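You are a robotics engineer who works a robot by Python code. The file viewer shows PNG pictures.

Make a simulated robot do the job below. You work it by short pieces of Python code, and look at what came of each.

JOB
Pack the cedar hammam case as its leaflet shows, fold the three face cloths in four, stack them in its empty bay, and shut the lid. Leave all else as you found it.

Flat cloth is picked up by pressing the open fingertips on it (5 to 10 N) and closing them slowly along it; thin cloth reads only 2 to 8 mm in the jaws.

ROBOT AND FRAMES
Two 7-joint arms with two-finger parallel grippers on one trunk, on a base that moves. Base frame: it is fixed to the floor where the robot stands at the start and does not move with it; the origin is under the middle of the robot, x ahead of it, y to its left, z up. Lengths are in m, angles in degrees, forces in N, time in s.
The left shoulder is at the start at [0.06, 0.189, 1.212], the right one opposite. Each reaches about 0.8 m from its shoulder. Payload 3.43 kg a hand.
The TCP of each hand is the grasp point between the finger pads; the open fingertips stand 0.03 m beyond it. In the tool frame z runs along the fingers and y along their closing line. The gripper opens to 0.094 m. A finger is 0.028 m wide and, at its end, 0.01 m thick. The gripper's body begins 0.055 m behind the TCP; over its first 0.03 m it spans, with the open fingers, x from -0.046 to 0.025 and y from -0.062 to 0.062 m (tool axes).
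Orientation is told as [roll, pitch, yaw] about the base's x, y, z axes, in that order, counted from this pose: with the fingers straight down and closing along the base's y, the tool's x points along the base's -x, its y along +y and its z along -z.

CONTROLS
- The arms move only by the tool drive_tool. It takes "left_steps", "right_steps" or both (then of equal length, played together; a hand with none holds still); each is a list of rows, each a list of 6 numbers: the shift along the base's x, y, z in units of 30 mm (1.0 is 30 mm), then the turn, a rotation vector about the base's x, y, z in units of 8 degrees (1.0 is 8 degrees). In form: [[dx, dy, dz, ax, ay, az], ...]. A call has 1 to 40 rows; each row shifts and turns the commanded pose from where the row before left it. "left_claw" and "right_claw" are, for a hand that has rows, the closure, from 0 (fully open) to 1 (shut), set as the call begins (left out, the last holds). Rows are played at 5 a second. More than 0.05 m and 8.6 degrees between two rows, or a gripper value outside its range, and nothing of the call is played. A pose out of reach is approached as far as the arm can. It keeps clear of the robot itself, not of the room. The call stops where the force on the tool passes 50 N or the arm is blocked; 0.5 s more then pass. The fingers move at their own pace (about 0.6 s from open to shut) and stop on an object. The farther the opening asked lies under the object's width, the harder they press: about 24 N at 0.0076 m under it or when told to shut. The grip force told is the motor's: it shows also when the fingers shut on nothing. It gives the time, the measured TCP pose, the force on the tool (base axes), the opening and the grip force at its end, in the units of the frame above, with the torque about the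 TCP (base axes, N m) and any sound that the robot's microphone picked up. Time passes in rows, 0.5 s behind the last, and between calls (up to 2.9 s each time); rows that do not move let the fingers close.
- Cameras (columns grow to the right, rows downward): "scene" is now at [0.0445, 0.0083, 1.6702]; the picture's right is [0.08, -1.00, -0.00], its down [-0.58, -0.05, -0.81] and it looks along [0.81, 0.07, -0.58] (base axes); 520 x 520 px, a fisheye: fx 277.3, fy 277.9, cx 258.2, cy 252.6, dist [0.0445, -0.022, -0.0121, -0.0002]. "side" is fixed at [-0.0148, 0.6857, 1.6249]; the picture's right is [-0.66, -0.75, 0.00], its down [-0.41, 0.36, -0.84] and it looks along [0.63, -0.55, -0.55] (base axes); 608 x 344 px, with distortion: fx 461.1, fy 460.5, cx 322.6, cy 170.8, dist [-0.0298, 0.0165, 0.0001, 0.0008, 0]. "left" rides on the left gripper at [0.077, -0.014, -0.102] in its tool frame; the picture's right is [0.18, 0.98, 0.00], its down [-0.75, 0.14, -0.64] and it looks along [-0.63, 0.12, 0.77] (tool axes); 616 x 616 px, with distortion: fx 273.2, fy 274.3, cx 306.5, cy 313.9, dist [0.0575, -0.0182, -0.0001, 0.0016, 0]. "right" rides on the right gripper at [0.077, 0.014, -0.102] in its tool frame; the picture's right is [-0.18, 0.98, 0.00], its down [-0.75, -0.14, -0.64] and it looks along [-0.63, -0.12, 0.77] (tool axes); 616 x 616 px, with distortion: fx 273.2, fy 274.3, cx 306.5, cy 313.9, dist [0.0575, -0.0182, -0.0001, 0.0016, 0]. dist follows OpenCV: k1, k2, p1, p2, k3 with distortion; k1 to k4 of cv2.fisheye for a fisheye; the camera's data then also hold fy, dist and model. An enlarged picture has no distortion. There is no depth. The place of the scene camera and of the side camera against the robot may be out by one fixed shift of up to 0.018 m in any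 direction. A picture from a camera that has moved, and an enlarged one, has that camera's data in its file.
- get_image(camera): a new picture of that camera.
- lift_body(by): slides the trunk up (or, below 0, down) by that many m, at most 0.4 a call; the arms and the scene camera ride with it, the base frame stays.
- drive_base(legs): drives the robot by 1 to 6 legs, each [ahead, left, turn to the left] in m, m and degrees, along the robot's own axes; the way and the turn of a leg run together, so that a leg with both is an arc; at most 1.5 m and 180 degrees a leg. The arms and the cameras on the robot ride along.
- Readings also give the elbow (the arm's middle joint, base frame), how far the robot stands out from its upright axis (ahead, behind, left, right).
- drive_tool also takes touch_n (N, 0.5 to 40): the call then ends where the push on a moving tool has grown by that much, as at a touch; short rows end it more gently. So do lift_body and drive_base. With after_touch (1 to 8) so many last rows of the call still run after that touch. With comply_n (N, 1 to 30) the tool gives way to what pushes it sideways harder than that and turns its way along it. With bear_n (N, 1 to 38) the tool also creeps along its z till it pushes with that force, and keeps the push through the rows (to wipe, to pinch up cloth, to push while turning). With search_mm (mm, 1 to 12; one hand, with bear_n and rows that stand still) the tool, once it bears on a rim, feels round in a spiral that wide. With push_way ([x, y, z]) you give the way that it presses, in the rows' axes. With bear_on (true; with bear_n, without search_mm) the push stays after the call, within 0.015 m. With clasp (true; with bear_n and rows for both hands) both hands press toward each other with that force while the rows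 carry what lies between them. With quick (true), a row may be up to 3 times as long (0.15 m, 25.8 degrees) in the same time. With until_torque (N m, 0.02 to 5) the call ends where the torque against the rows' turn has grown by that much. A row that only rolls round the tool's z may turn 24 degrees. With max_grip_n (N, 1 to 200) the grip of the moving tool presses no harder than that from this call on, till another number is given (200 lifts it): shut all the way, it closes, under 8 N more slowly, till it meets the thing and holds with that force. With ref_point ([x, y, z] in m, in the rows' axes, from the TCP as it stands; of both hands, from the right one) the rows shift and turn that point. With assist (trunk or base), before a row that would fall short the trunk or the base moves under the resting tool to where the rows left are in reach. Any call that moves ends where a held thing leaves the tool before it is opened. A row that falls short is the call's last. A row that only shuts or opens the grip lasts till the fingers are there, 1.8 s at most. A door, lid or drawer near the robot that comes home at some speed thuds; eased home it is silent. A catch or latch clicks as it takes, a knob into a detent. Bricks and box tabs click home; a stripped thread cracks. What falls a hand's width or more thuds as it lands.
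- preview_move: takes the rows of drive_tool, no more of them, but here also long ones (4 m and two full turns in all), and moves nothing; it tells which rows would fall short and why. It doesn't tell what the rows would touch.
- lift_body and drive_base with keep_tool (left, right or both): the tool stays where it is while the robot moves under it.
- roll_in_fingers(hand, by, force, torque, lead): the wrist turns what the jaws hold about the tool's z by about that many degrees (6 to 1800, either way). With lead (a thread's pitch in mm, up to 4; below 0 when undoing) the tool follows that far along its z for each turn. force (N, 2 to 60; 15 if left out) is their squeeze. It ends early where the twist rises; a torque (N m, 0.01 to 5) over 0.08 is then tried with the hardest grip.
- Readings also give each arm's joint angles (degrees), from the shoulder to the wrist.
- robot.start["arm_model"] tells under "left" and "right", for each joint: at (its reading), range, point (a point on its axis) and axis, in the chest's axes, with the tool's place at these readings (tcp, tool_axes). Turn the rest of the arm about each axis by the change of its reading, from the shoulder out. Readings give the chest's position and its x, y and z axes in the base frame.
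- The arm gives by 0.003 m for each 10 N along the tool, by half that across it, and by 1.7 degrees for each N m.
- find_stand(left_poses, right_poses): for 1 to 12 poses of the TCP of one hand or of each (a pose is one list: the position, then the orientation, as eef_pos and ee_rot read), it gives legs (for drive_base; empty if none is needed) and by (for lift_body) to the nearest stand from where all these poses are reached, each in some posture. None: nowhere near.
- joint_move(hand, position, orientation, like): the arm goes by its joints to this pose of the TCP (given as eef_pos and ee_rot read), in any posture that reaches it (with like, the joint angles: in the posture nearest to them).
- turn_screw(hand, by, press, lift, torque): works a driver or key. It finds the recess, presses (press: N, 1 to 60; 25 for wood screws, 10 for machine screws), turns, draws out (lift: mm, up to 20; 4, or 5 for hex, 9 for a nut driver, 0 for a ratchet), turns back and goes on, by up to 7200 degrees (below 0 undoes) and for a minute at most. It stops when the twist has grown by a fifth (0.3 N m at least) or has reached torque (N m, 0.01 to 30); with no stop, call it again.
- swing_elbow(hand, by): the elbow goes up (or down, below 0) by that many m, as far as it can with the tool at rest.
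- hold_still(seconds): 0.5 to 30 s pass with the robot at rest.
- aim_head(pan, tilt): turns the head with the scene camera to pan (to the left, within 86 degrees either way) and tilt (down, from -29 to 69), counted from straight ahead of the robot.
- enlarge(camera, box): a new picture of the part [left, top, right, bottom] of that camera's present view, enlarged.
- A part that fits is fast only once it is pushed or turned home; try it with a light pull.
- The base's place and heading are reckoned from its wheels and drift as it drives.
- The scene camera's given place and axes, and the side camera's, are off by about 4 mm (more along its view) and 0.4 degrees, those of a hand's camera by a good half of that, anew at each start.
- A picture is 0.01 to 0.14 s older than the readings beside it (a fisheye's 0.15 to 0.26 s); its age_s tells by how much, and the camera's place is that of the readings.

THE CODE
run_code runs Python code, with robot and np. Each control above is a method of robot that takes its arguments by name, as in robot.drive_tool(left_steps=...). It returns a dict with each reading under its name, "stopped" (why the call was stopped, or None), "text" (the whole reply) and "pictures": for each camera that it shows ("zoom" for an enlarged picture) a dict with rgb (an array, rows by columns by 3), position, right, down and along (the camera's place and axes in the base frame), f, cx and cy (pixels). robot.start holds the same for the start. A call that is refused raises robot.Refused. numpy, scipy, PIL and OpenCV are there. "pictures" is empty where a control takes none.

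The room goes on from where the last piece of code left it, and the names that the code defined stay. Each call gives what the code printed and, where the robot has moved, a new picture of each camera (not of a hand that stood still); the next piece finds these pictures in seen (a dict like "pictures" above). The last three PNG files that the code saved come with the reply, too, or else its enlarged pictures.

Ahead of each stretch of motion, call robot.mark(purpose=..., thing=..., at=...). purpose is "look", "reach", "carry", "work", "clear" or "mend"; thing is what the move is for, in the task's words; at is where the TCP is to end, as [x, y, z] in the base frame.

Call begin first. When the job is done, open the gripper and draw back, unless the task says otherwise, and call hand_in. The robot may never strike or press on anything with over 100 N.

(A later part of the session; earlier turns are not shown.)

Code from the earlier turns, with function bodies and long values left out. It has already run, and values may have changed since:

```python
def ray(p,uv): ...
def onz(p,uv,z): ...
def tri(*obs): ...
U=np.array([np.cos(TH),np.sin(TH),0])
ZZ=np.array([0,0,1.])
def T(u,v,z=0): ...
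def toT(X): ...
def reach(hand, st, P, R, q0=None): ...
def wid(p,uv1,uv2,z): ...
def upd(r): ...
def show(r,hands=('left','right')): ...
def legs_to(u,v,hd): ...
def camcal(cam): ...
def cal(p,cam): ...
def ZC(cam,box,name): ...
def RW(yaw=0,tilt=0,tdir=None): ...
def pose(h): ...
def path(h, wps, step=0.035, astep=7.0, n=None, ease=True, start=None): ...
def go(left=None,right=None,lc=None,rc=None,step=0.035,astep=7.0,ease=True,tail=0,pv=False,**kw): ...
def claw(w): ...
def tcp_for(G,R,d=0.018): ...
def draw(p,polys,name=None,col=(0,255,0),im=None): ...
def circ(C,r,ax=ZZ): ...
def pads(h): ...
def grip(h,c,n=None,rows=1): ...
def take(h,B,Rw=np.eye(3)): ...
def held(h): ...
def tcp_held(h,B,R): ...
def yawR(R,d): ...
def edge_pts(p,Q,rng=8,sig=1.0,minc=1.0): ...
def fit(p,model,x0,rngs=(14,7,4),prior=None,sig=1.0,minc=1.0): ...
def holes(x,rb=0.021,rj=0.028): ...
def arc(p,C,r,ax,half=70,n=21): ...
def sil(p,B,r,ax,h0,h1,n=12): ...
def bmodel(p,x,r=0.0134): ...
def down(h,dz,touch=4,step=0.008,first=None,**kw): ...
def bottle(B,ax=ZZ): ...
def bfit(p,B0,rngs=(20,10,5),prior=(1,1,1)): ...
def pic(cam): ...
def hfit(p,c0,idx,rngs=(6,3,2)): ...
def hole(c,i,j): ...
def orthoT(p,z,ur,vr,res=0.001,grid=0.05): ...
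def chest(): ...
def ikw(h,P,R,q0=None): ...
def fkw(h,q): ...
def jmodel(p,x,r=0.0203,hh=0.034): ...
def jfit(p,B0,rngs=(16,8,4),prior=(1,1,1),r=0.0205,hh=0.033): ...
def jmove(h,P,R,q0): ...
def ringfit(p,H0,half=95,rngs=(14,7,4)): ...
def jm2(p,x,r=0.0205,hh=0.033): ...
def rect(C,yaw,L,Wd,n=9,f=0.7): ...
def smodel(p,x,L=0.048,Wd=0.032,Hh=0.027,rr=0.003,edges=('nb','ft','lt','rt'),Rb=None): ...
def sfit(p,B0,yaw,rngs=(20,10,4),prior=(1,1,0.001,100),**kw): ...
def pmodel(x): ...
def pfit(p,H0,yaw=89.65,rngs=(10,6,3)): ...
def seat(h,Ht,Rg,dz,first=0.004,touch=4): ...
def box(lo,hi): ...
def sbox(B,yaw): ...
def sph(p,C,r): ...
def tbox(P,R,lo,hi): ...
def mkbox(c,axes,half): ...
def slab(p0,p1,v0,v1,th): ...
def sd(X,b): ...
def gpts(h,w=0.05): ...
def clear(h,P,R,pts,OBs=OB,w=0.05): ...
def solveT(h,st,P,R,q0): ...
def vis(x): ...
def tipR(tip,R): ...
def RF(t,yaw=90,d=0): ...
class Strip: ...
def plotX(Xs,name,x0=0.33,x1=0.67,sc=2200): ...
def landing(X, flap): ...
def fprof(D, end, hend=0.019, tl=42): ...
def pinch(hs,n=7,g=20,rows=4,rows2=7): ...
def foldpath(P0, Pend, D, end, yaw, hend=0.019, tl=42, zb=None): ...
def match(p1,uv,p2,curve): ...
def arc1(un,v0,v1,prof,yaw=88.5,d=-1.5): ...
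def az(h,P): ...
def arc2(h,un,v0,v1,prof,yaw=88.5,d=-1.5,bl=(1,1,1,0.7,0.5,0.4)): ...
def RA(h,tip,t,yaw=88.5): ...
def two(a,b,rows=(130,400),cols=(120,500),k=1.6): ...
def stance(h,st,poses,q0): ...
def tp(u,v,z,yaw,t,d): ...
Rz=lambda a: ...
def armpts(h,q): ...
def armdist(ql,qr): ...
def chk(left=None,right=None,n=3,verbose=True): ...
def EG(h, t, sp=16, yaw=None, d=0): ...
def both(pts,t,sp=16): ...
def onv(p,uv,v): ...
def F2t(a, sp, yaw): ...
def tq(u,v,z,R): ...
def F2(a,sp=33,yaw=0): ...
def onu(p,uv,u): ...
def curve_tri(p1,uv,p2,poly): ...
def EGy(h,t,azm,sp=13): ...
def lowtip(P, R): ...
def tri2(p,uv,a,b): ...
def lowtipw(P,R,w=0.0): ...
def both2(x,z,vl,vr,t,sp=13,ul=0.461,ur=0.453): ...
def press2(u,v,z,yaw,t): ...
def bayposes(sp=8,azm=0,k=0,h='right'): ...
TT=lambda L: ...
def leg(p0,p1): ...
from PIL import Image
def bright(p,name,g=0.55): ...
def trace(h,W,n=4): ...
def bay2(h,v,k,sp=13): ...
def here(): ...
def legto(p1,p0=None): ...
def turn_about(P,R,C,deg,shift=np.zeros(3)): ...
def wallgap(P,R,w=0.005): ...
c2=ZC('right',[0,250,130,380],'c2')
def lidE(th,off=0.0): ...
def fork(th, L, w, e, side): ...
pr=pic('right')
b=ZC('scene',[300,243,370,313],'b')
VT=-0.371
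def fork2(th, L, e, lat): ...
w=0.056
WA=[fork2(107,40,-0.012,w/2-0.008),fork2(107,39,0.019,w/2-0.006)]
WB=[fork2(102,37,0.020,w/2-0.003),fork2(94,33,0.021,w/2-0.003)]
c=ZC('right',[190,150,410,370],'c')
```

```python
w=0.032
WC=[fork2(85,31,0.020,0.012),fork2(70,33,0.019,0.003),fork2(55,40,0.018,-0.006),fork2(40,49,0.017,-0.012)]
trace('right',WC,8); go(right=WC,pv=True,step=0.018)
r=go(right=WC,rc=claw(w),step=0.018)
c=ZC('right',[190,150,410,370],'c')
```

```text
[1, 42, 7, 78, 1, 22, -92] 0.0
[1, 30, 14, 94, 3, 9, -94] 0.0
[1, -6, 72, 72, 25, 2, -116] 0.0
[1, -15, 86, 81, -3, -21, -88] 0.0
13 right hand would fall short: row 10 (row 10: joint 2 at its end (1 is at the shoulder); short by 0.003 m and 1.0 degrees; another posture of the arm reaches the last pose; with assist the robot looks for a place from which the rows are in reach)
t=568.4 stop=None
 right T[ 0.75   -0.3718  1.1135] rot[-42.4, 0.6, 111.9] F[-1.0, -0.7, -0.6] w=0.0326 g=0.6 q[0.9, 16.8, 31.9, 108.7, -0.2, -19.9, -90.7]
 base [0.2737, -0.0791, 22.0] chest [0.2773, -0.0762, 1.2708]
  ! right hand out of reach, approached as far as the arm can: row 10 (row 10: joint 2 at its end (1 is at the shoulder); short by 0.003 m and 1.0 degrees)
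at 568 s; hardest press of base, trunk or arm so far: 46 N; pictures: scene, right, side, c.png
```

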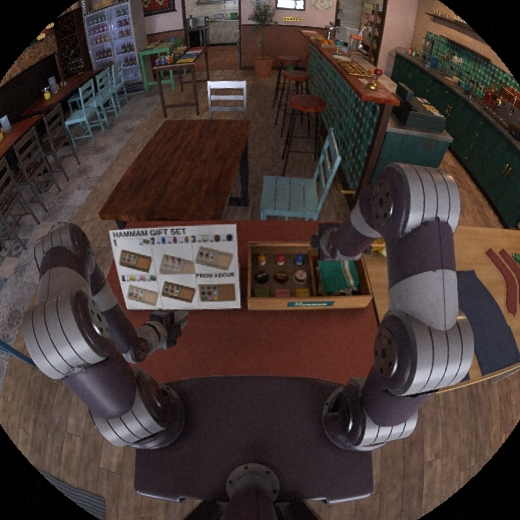

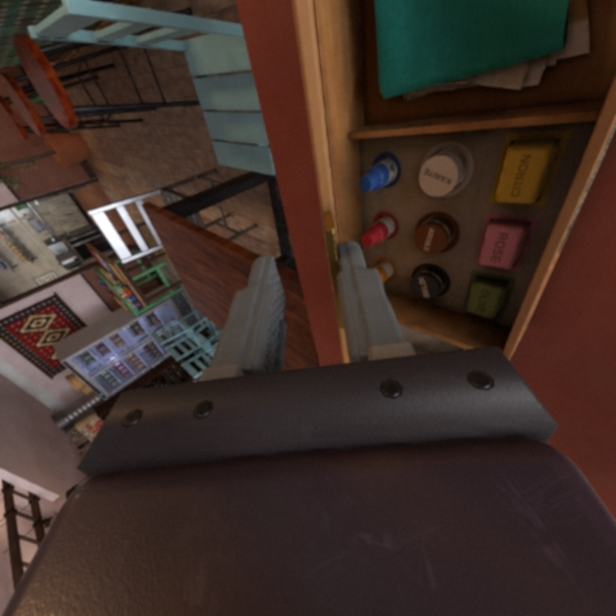

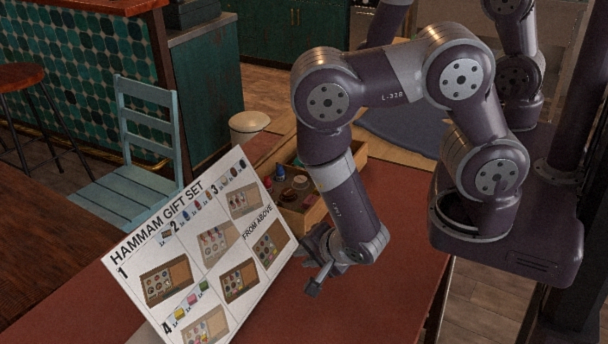

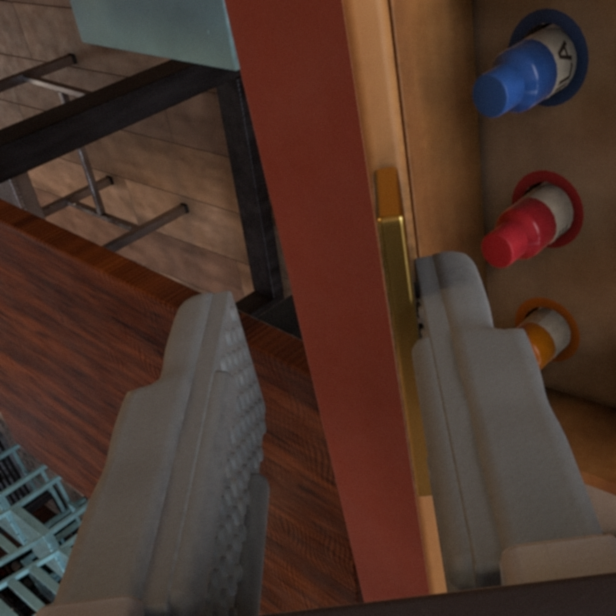

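```python
print([j['range'] for j in robot.start['arm_model']['right']['joints']] if 'joints' in robot.start['arm_model']['right'] else robot.start['arm_model']['right'].keys())
P,R=pose('right'); print(toT(P+0.03*R[:,2]))
for Ls in [(49,57,63,66),(54,62,66,68),(58,66,70,72)]:
    WD=[fork2(th,L,e,-0.0125) for th,L,e in zip((42,30,17,5),Ls,(0.017,0.016,0.015,0.014))]
    trace('right',WD,6); go(right=WD,pv=True,step=0.018)
```

```text
dict_keys(['at', 'range', 'point', 'axis', 'slides', 'tcp', 'tool_axes'])
[ 0.7703 -0.3721  1.0913]
[1, 16, 39, 113, -2, -38, -90] 0.0
[2, 21, 51, 113, -2, -62, -90] 0.0
[2, 33, 61, 104, -2, -81, -91] 0.0
[2, 46, 65, 92, -2, -89, -91] 0.0
13 every row is in reach
[1, 17, 42, 113, -2, -46, -90] 0.0
[2, 23, 54, 111, -2, -70, -90] 0.0
[2, 35, 62, 102, -2, -85, -91] 0.0
[2, 48, 65, 90, -2, -92, -91] 0.0
13 every row is in reach
[1, 17, 45, 113, -2, -53, -90] 0.0
[2, 25, 57, 109, -2, -77, -90] 0.0
[2, 37, 64, 99, -2, -91, -91] 0.0
[2, 51, 67, 87, -2, -97, -91] 0.0
13 every row is in reach
at 568 s; hardest press of base, trunk or arm so far: 46 N; pictures: scene, side
```

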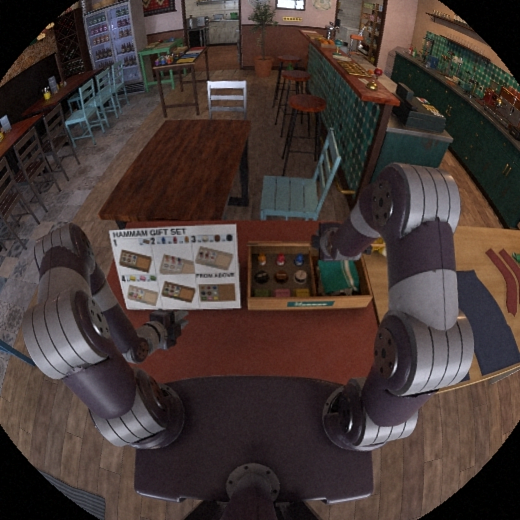

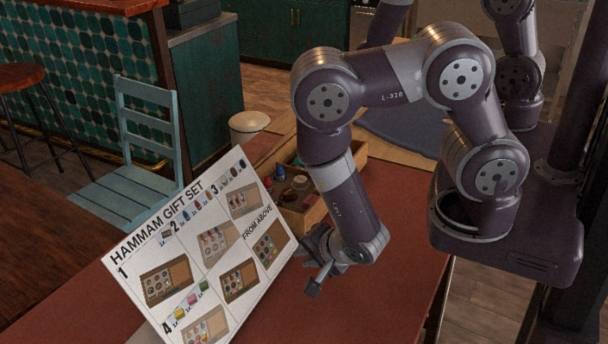

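```python
WD=[fork2(th,L,e,-0.0125) for th,L,e in zip((42,30,18,7),(52,60,65,68),(0.017,0.016,0.015,0.014))]
r=go(right=WD,pv=True,step=0.018)
assert 'every row' in r['text']
r=go(right=WD,step=0.018)
c=ZC('right',[190,150,410,370],'c')
b=ZC('scene',[240,235,390,335],'b')
```

```text
12 every row is in reach
t=571.2 stop=None
 right T[ 0.6504 -0.3716  0.9539] rot[-68.3, -0.2, 112.4] F[-1.0, -0.9, -1.0] w=0.0326 g=0.6 q[2.6, 45.4, 66.0, 91.9, -2.7, -91.6, -90.9]
 base [0.2737, -0.0791, 22.0] chest [0.2771, -0.0761, 1.2708]
at 571 s; hardest press of base, trunk or arm so far: 46 N; pictures: scene, right, side, c.png, b.png
```

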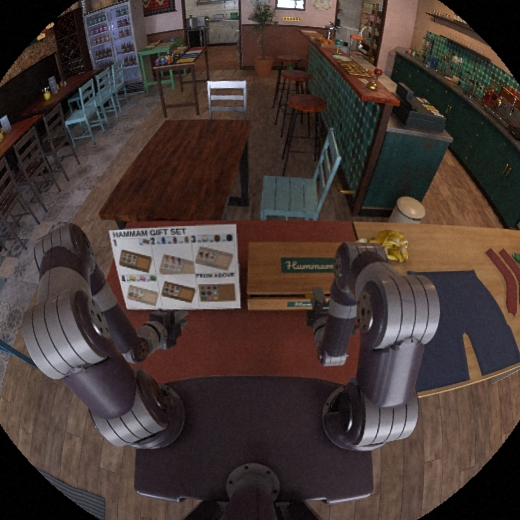

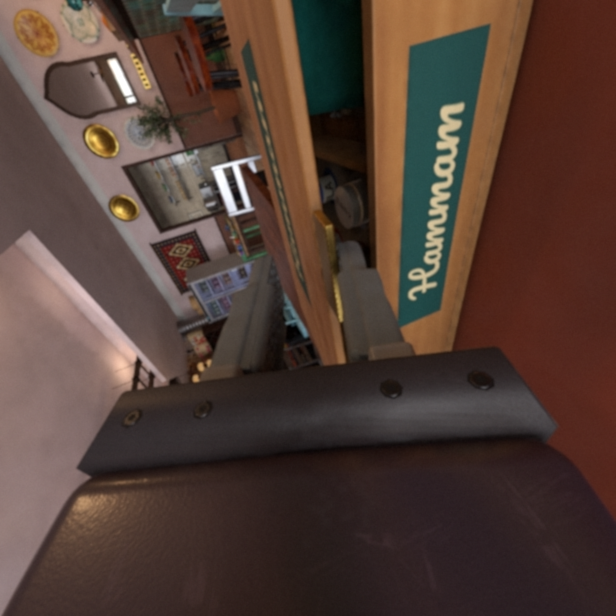

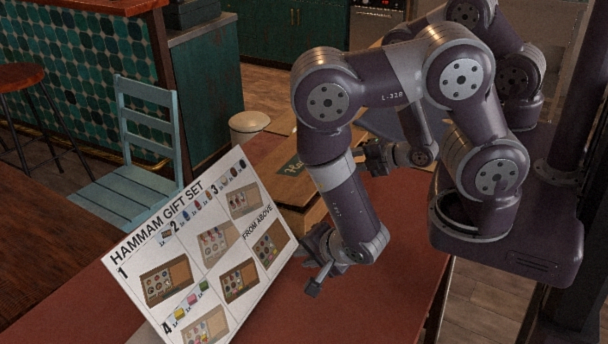

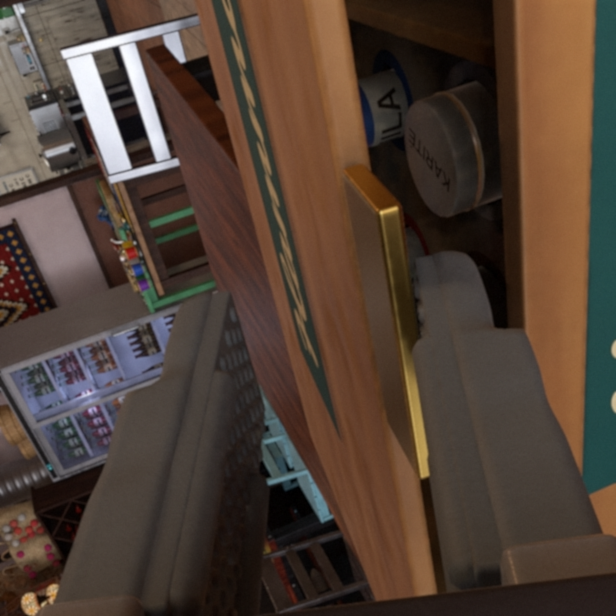

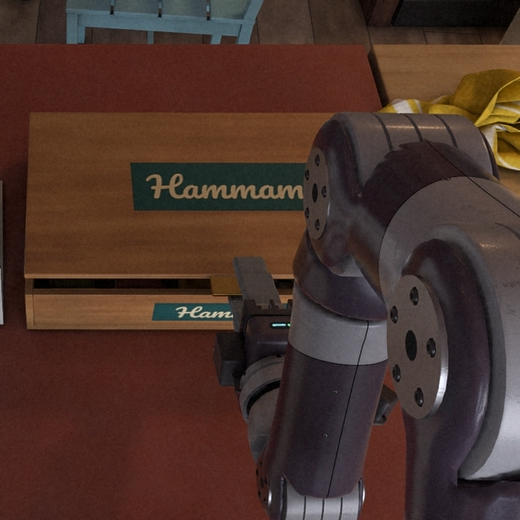

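```python
print('wall outer top',[np.round(toT(x),4) for x in onz(c,[[514,10],[520,200],[523,320]],0.902)])
print('wall inner top',[np.round(toT(x),4) for x in onz(c,[[495,10],[502,200]],0.902)])
P,R=pose('right'); y=R[:,1]*(1 if R[2,1]<0 else -1)
print('lower tip',toT(P+0.03*R[:,2]+0.016*y),'upper tip',toT(P+0.03*R[:,2]-0.016*y))
pl=pic('left'); pr=pic('right')
print('wall foot',[np.round(toT(x),4) for x in onz(pr,[[533,5],[495,180],[455,345]],0.820)])
```

```text
wall outer top [array([ 0.6735, -0.4197,  0.902 ]), array([ 0.6732, -0.3878,  0.902 ]), array([ 0.6732, -0.3616,  0.902 ])]
wall inner top [array([ 0.6794, -0.4191,  0.902 ]), array([ 0.6796, -0.3857,  0.902 ])]
lower tip [ 0.6724 -0.3714  0.9279] upper tip [ 0.6842 -0.3715  0.9577]
wall foot [array([ 0.6801, -0.4535,  0.82  ]), array([ 0.6777, -0.3837,  0.82  ]), array([ 0.6772, -0.2413,  0.82  ])]
at 571 s; hardest press of base, trunk or arm so far: 46 N; pictures: none, as the robot has not moved
```

```python
def onvT(p,uv,v):
    d=toT(ray(p,uv)[0]); o=toT(p['position']); return o+d*(v-o[1])/d[1]
for dv in (-0.003,0,0.003):
    print(dv,'end R',onvT(c,[400,207],-0.402+dv),'end L',onvT(c,[428,477],-0.342+dv),'root R',onvT(c,[367,168],-0.402+dv))
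```

```text
-0.003 end R [ 0.6506 -0.405   0.9358] end L [ 0.658  -0.345   0.9341] root R [ 0.6682 -0.405   0.9331]
0 end R [ 0.657  -0.402   0.9331] end L [ 0.661  -0.342   0.9329] root R [ 0.6757 -0.402   0.9302]
0.003 end R [ 0.6634 -0.399   0.9303] end L [ 0.6641 -0.339   0.9317] root R [ 0.6833 -0.399   0.9273]
at 571 s; hardest press of base, trunk or arm so far: 46 N; pictures: none, as the robot has not moved
```

```python
P,R=pose('right')
WE=[(P-0.0025*U-0.018*ZZ,R),(P-0.003*U-0.034*ZZ,R),(P-0.003*U-0.054*ZZ,R)]
r=go(right=WE,pv=True,step=0.006); assert 'every row' in r['text']
r=go(right=WE,step=0.006,touch_n=6); print(r['text'][:600])
c=ZC('right',[190,100,450,360],'c')
b=ZC('scene',[240,235,390,335],'b')
```

```text
11 every row is in reach
t=573.8 stop=None
 right T[ 0.6482 -0.3714  0.9002] rot[-68.3, -0.3, 112.4] F[-0.6, -0.8, -0.5] w=0.0323 g=0.0 q[2.6, 58.1, 65.5, 80.1, -2.7, -92.2, -90.9]
 base [0.2737, -0.0791, 22.0] chest [0.2773, -0.0761, 1.2708]
clock: 573.8
left_eef_pos: [0.5137, 0.253, 0.9806]
left_ee_rot: [46.0, -11.3, -80.4]
left_force: [-0.7, 0.1, 1.0]
left_torque: [0.0, 0.04, -0.01]
left_grip_width: 0.017
left_gripper_force: 0.1
left_joint angles: [30.7, 26.8, 60.3, 113.5, -42.7, -61.0, -93.5]
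left_elbow: [0.4, 0.305, 1.3861]
right_eef_pos: [0.7405, -0.0989, 0.9002]
right_ee_rot: [-68.3, -0.3, 112.4]
right_force: [-0.6, -0.8, -0.5]
right_torque: [0.06, -0.11, 0.06]
right_grip_width: 0.0323
right_gripper_force: 0.0
right_joint angles: [2.6, 58.1, 65.5, 80.1, -2.7, -92.2, -90.9]
right_elbow: [0.636, -0.1468, 1.2379]
right joints a
at 574 s; hardest press of base, trunk or arm so far: 46 N; pictures: scene, right, side, c.png, b.png
```

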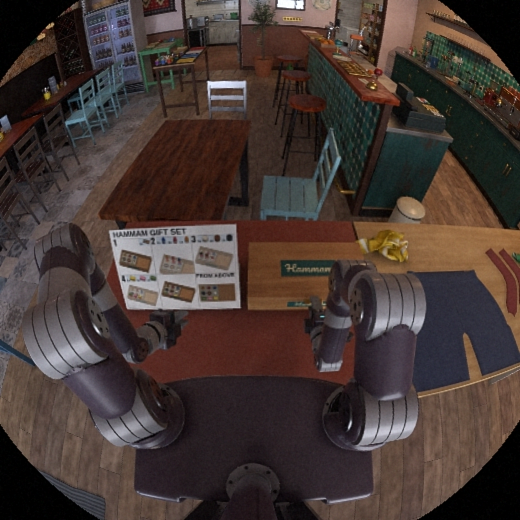

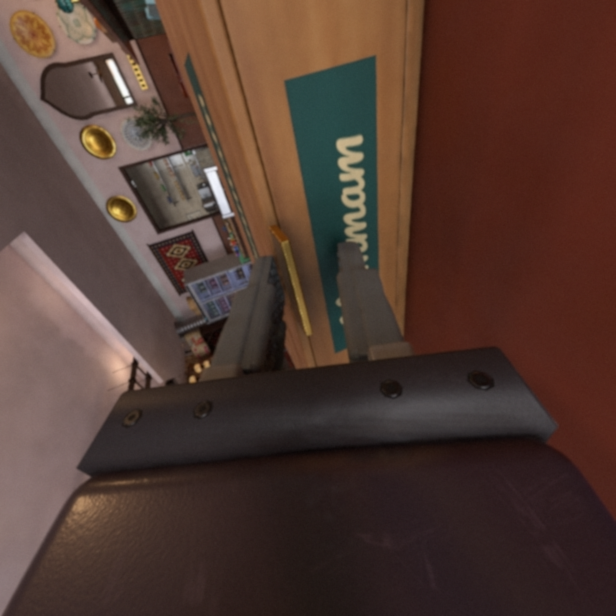

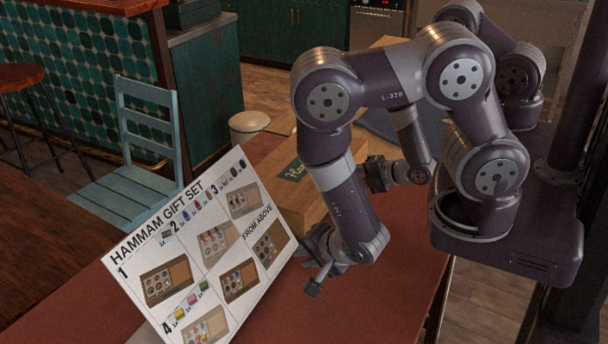

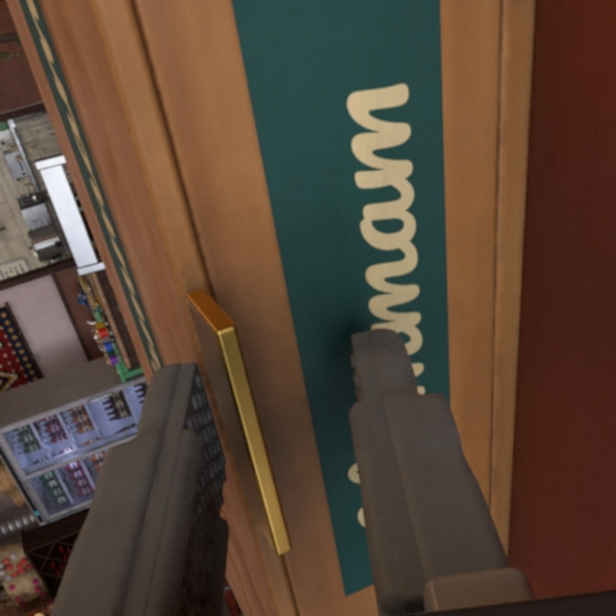

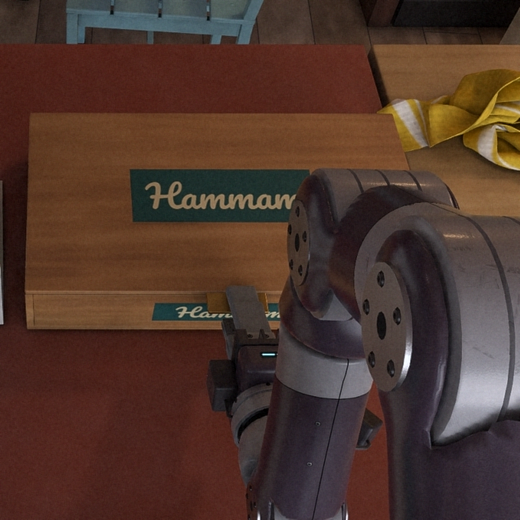

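```python
P,R=pose('right')
r=go(right=[(P-0.012*ZZ,R)],step=0.003,ease=False,touch_n=7); print([l for l in r['text'].split('\n') if 'sound' in l or 'touch' in l])
c=ZC('right',[190,100,450,360],'c')
```

```text
t=575.0 stop=stopped in row 3 (right hand): the force on the tool changed by as much as was asked; the commanded pose now lies on the row's line, as far along as the tool got
 right T[ 0.6478 -0.3709  0.8987] rot[-68.8, -0.1, 112.4] F[-0.5, -1.8, 2.3] w=0.0326 g=0.5 q[2.4, 58.9, 65.6, 79.3, -2.5, -92.6, -91.0]
 base [0.2737, -0.0791, 22.0] chest [0.2769, -0.0763, 1.2708]
[]
at 575 s; hardest press of base, trunk or arm so far: 46 N; pictures: scene, side, c.png
```

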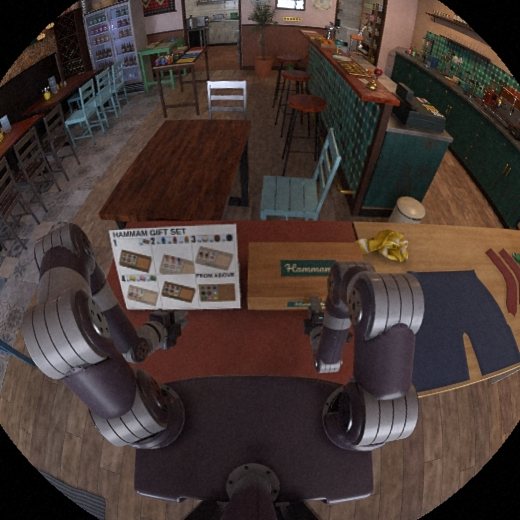

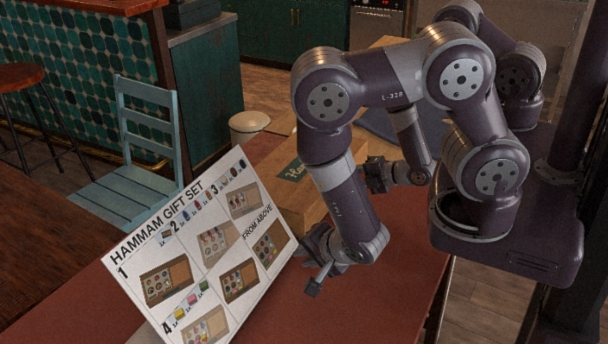

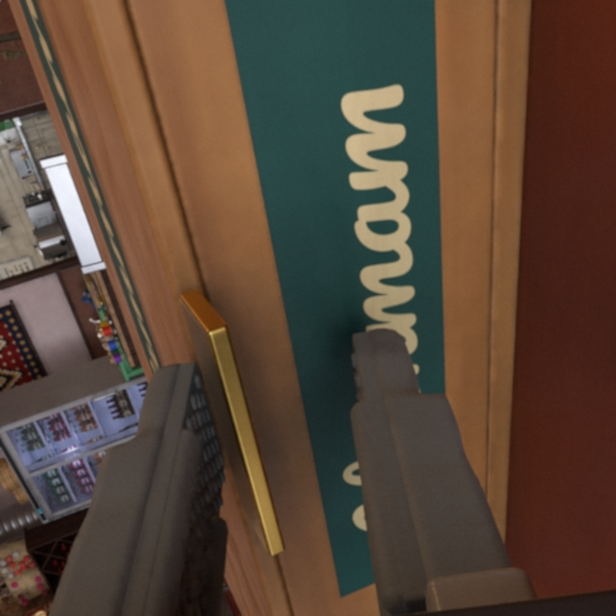

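```python
P,R=pose('right'); Pl,Rl=pose('left')
WR=[(P+0.008*ZZ-0.012*U,R),(P+0.02*ZZ-0.04*U,R),tipR(T(0.59,VT,0.955),EG('right',52,0))]
WL=[(Pl-0.015*U+0.003*ZZ,Rl),(Pl-0.035*U+0.007*ZZ,Rl),(Pl-0.06*U+0.012*ZZ,Rl)]
chk(WL,WR); r=go(left=WL,right=WR,pv=True,step=0.02)
if 'every row' in r['text']:
    robot.mark(purpose='clear',thing='lid of the hammam case',at=[float(a) for a in WR[-1][0]-0.3*U])
    r=go(left=WL,right=WR,lc=0.0,rc=0.0,step=0.02)
    r=upd(robot.drive_base(legs=[[-0.3,0,0]])); show(r)
    b=ZC('scene',[150,150,400,330],'b'); a=ZC('side',[230,110,400,250],'a')
```

```text
d 0.378 [33, 26, 61, 115, -44, -62, -96] 0.0 [3, 57, 67, 82, -3, -95, -91] 0.0
d 0.378 [38, 25, 63, 118, -46, -63, -100] 0.0 [3, 55, 71, 85, -3, -100, -92] 0.0
d 0.378 [45, 23, 65, 120, -50, -62, -105] 0.0 [3, 33, 66, 114, -3, -85, -92] 0.0
min arm distance 0.378
7 right hand would fall short: row 5, 6, 7 (row 5: the arm would meet the robot's body; short by 0.007 m and 2.0 degrees; the last pose is in reach with the trunk moved by -0.1 m; with assist the robot looks for a place from which the rows are in reach)
at 575 s; hardest press of base, trunk or arm so far: 46 N; pictures: scene, side
```

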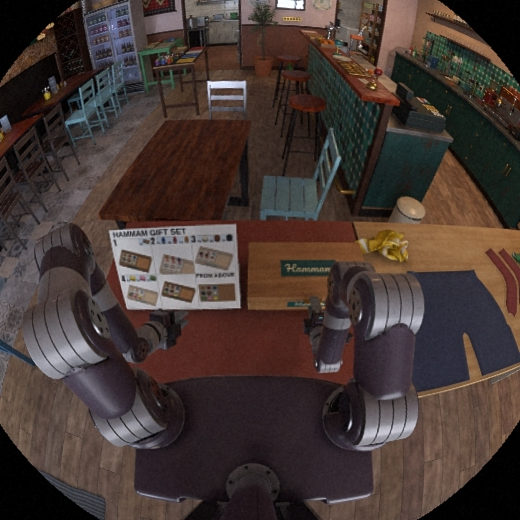

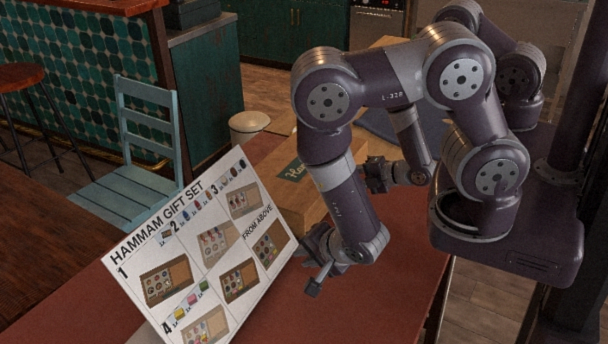

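```python
WR=[(P+0.008*ZZ-0.012*U,R),(P+0.02*ZZ-0.04*U,R)]
WL=[(Pl-0.008*U+0.002*ZZ,Rl),(Pl-0.025*U+0.006*ZZ,Rl)]
r=go(left=WL,right=WR,pv=True,step=0.015)
if 'every row' in r['text']:
    robot.mark(purpose='clear',thing='lid of the hammam case',at=[float(a) for a in WR[-1][0]-0.35*U])
    r=go(left=WL,right=WR,lc=0.0,rc=0.0,step=0.015)
    r=upd(robot.drive_base(legs=[[-0.35,0,0]])); show(r)
    b=ZC('scene',[140,130,400,310],'b'); a=ZC('side',[230,110,400,250],'a')
```

```text
4 every row is in reach
t=576.2 stop=None
 left T[0.5465 0.0401 0.9864] rot[45.9, -11.3, -80.5] F[-0.5, -0.3, 0.9] w=0.0938 g=0.1 q[35.5, 24.8, 62.3, 116.7, -45.2, -62.0, -97.6]
 right T[ 0.6077 -0.3714  0.918 ] rot[-68.2, 0.0, 112.4] F[-0.5, -0.2, 0.0] w=0.0938 g=0.1 q[3.4, 54.2, 70.7, 85.9, -3.4, -98.9, -91.8]
 base [0.2737, -0.0791, 22.0] chest [0.2769, -0.0761, 1.2708]
t=579.0 stop=None
 left T[0.1792 0.0416 0.9868] rot[45.9, -11.3, -80.3] F[-0.3, -0.4, 1.0] w=0.0938 g=0.1 q[35.5, 24.8, 62.3, 116.8, -45.2, -62.0, -97.6]
 right T[ 0.2415 -0.3699  0.9185] rot[-68.2, 0.0, 112.5] F[-0.3, -0.9, -0.1] w=0.0938 g=0.1 q[3.2, 54.1, 70.8, 85.9, -3.2, -99.0, -91.7]
 base [-0.0646, -0.2145, 22.2] chest [-0.063, -0.2145, 1.2708]
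at 579 s; hardest press of base, trunk or arm so far: 46 N; pictures: scene, right, left, side, b.png, a.png
```

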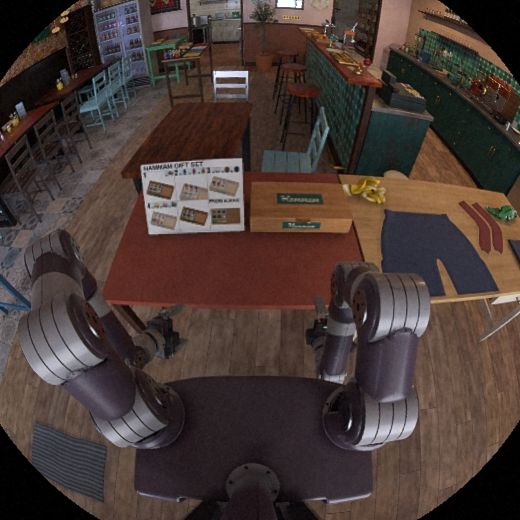

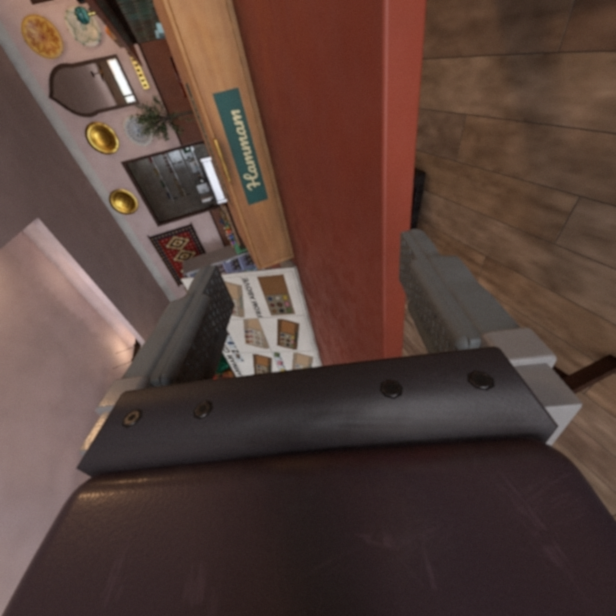

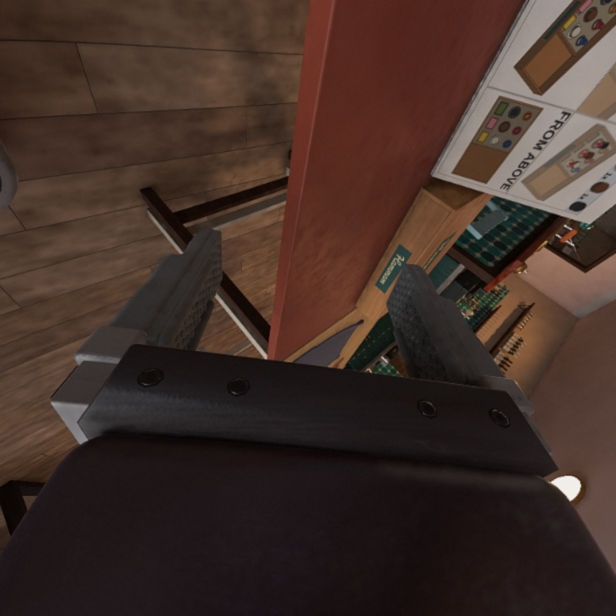

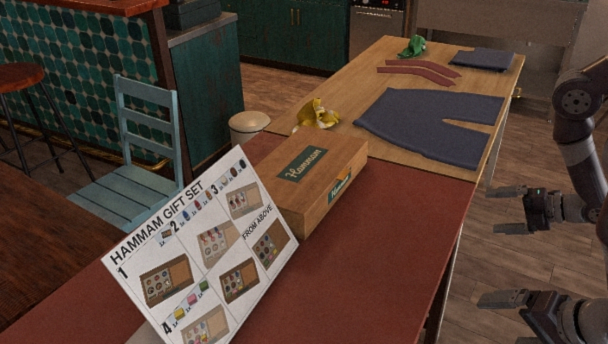

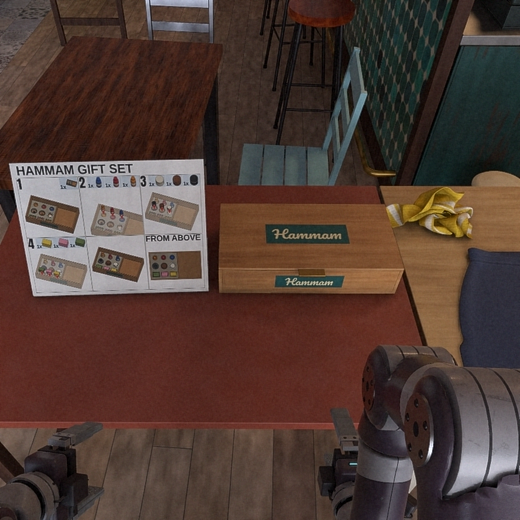

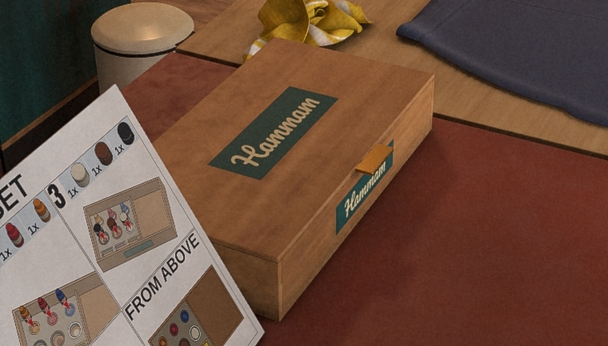

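```python
s0=np.array(robot.start['pictures']['side']['rgb']); s1=np.array(robot.get_image(camera='side')['pictures']['side']['rgb'])
d=np.clip(np.abs(s0.astype(int)-s1.astype(int))*3,0,255).astype(np.uint8)
Image.fromarray(np.vstack([s0,s1,d]).astype(np.uint8)).save('cmp.png')
```

```text
at 579 s; hardest press of base, trunk or arm so far: 46 N; pictures: cmp.png
```

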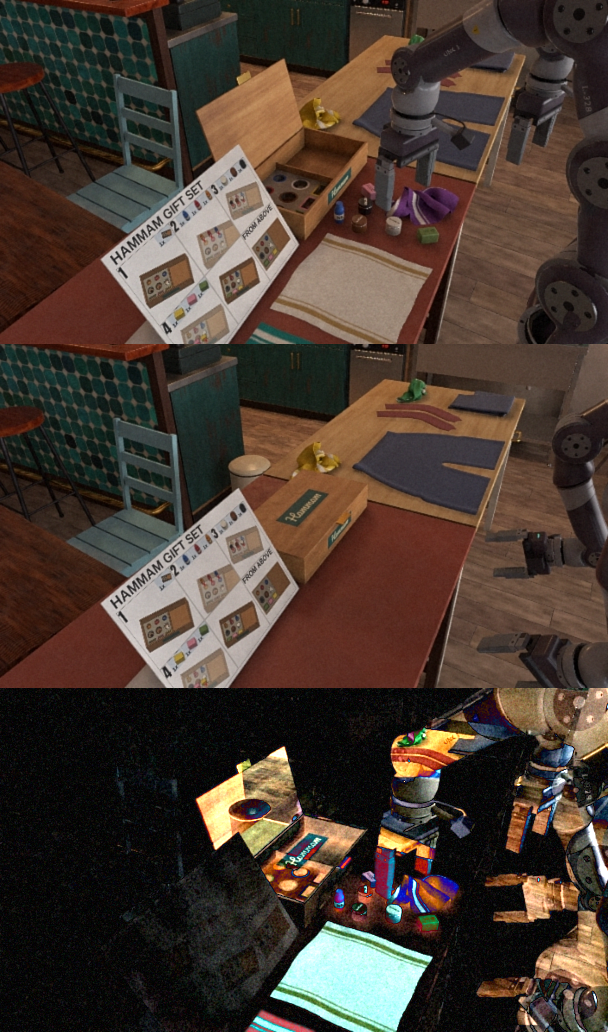

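Request:
hand_in()

```text
Handed in.
```

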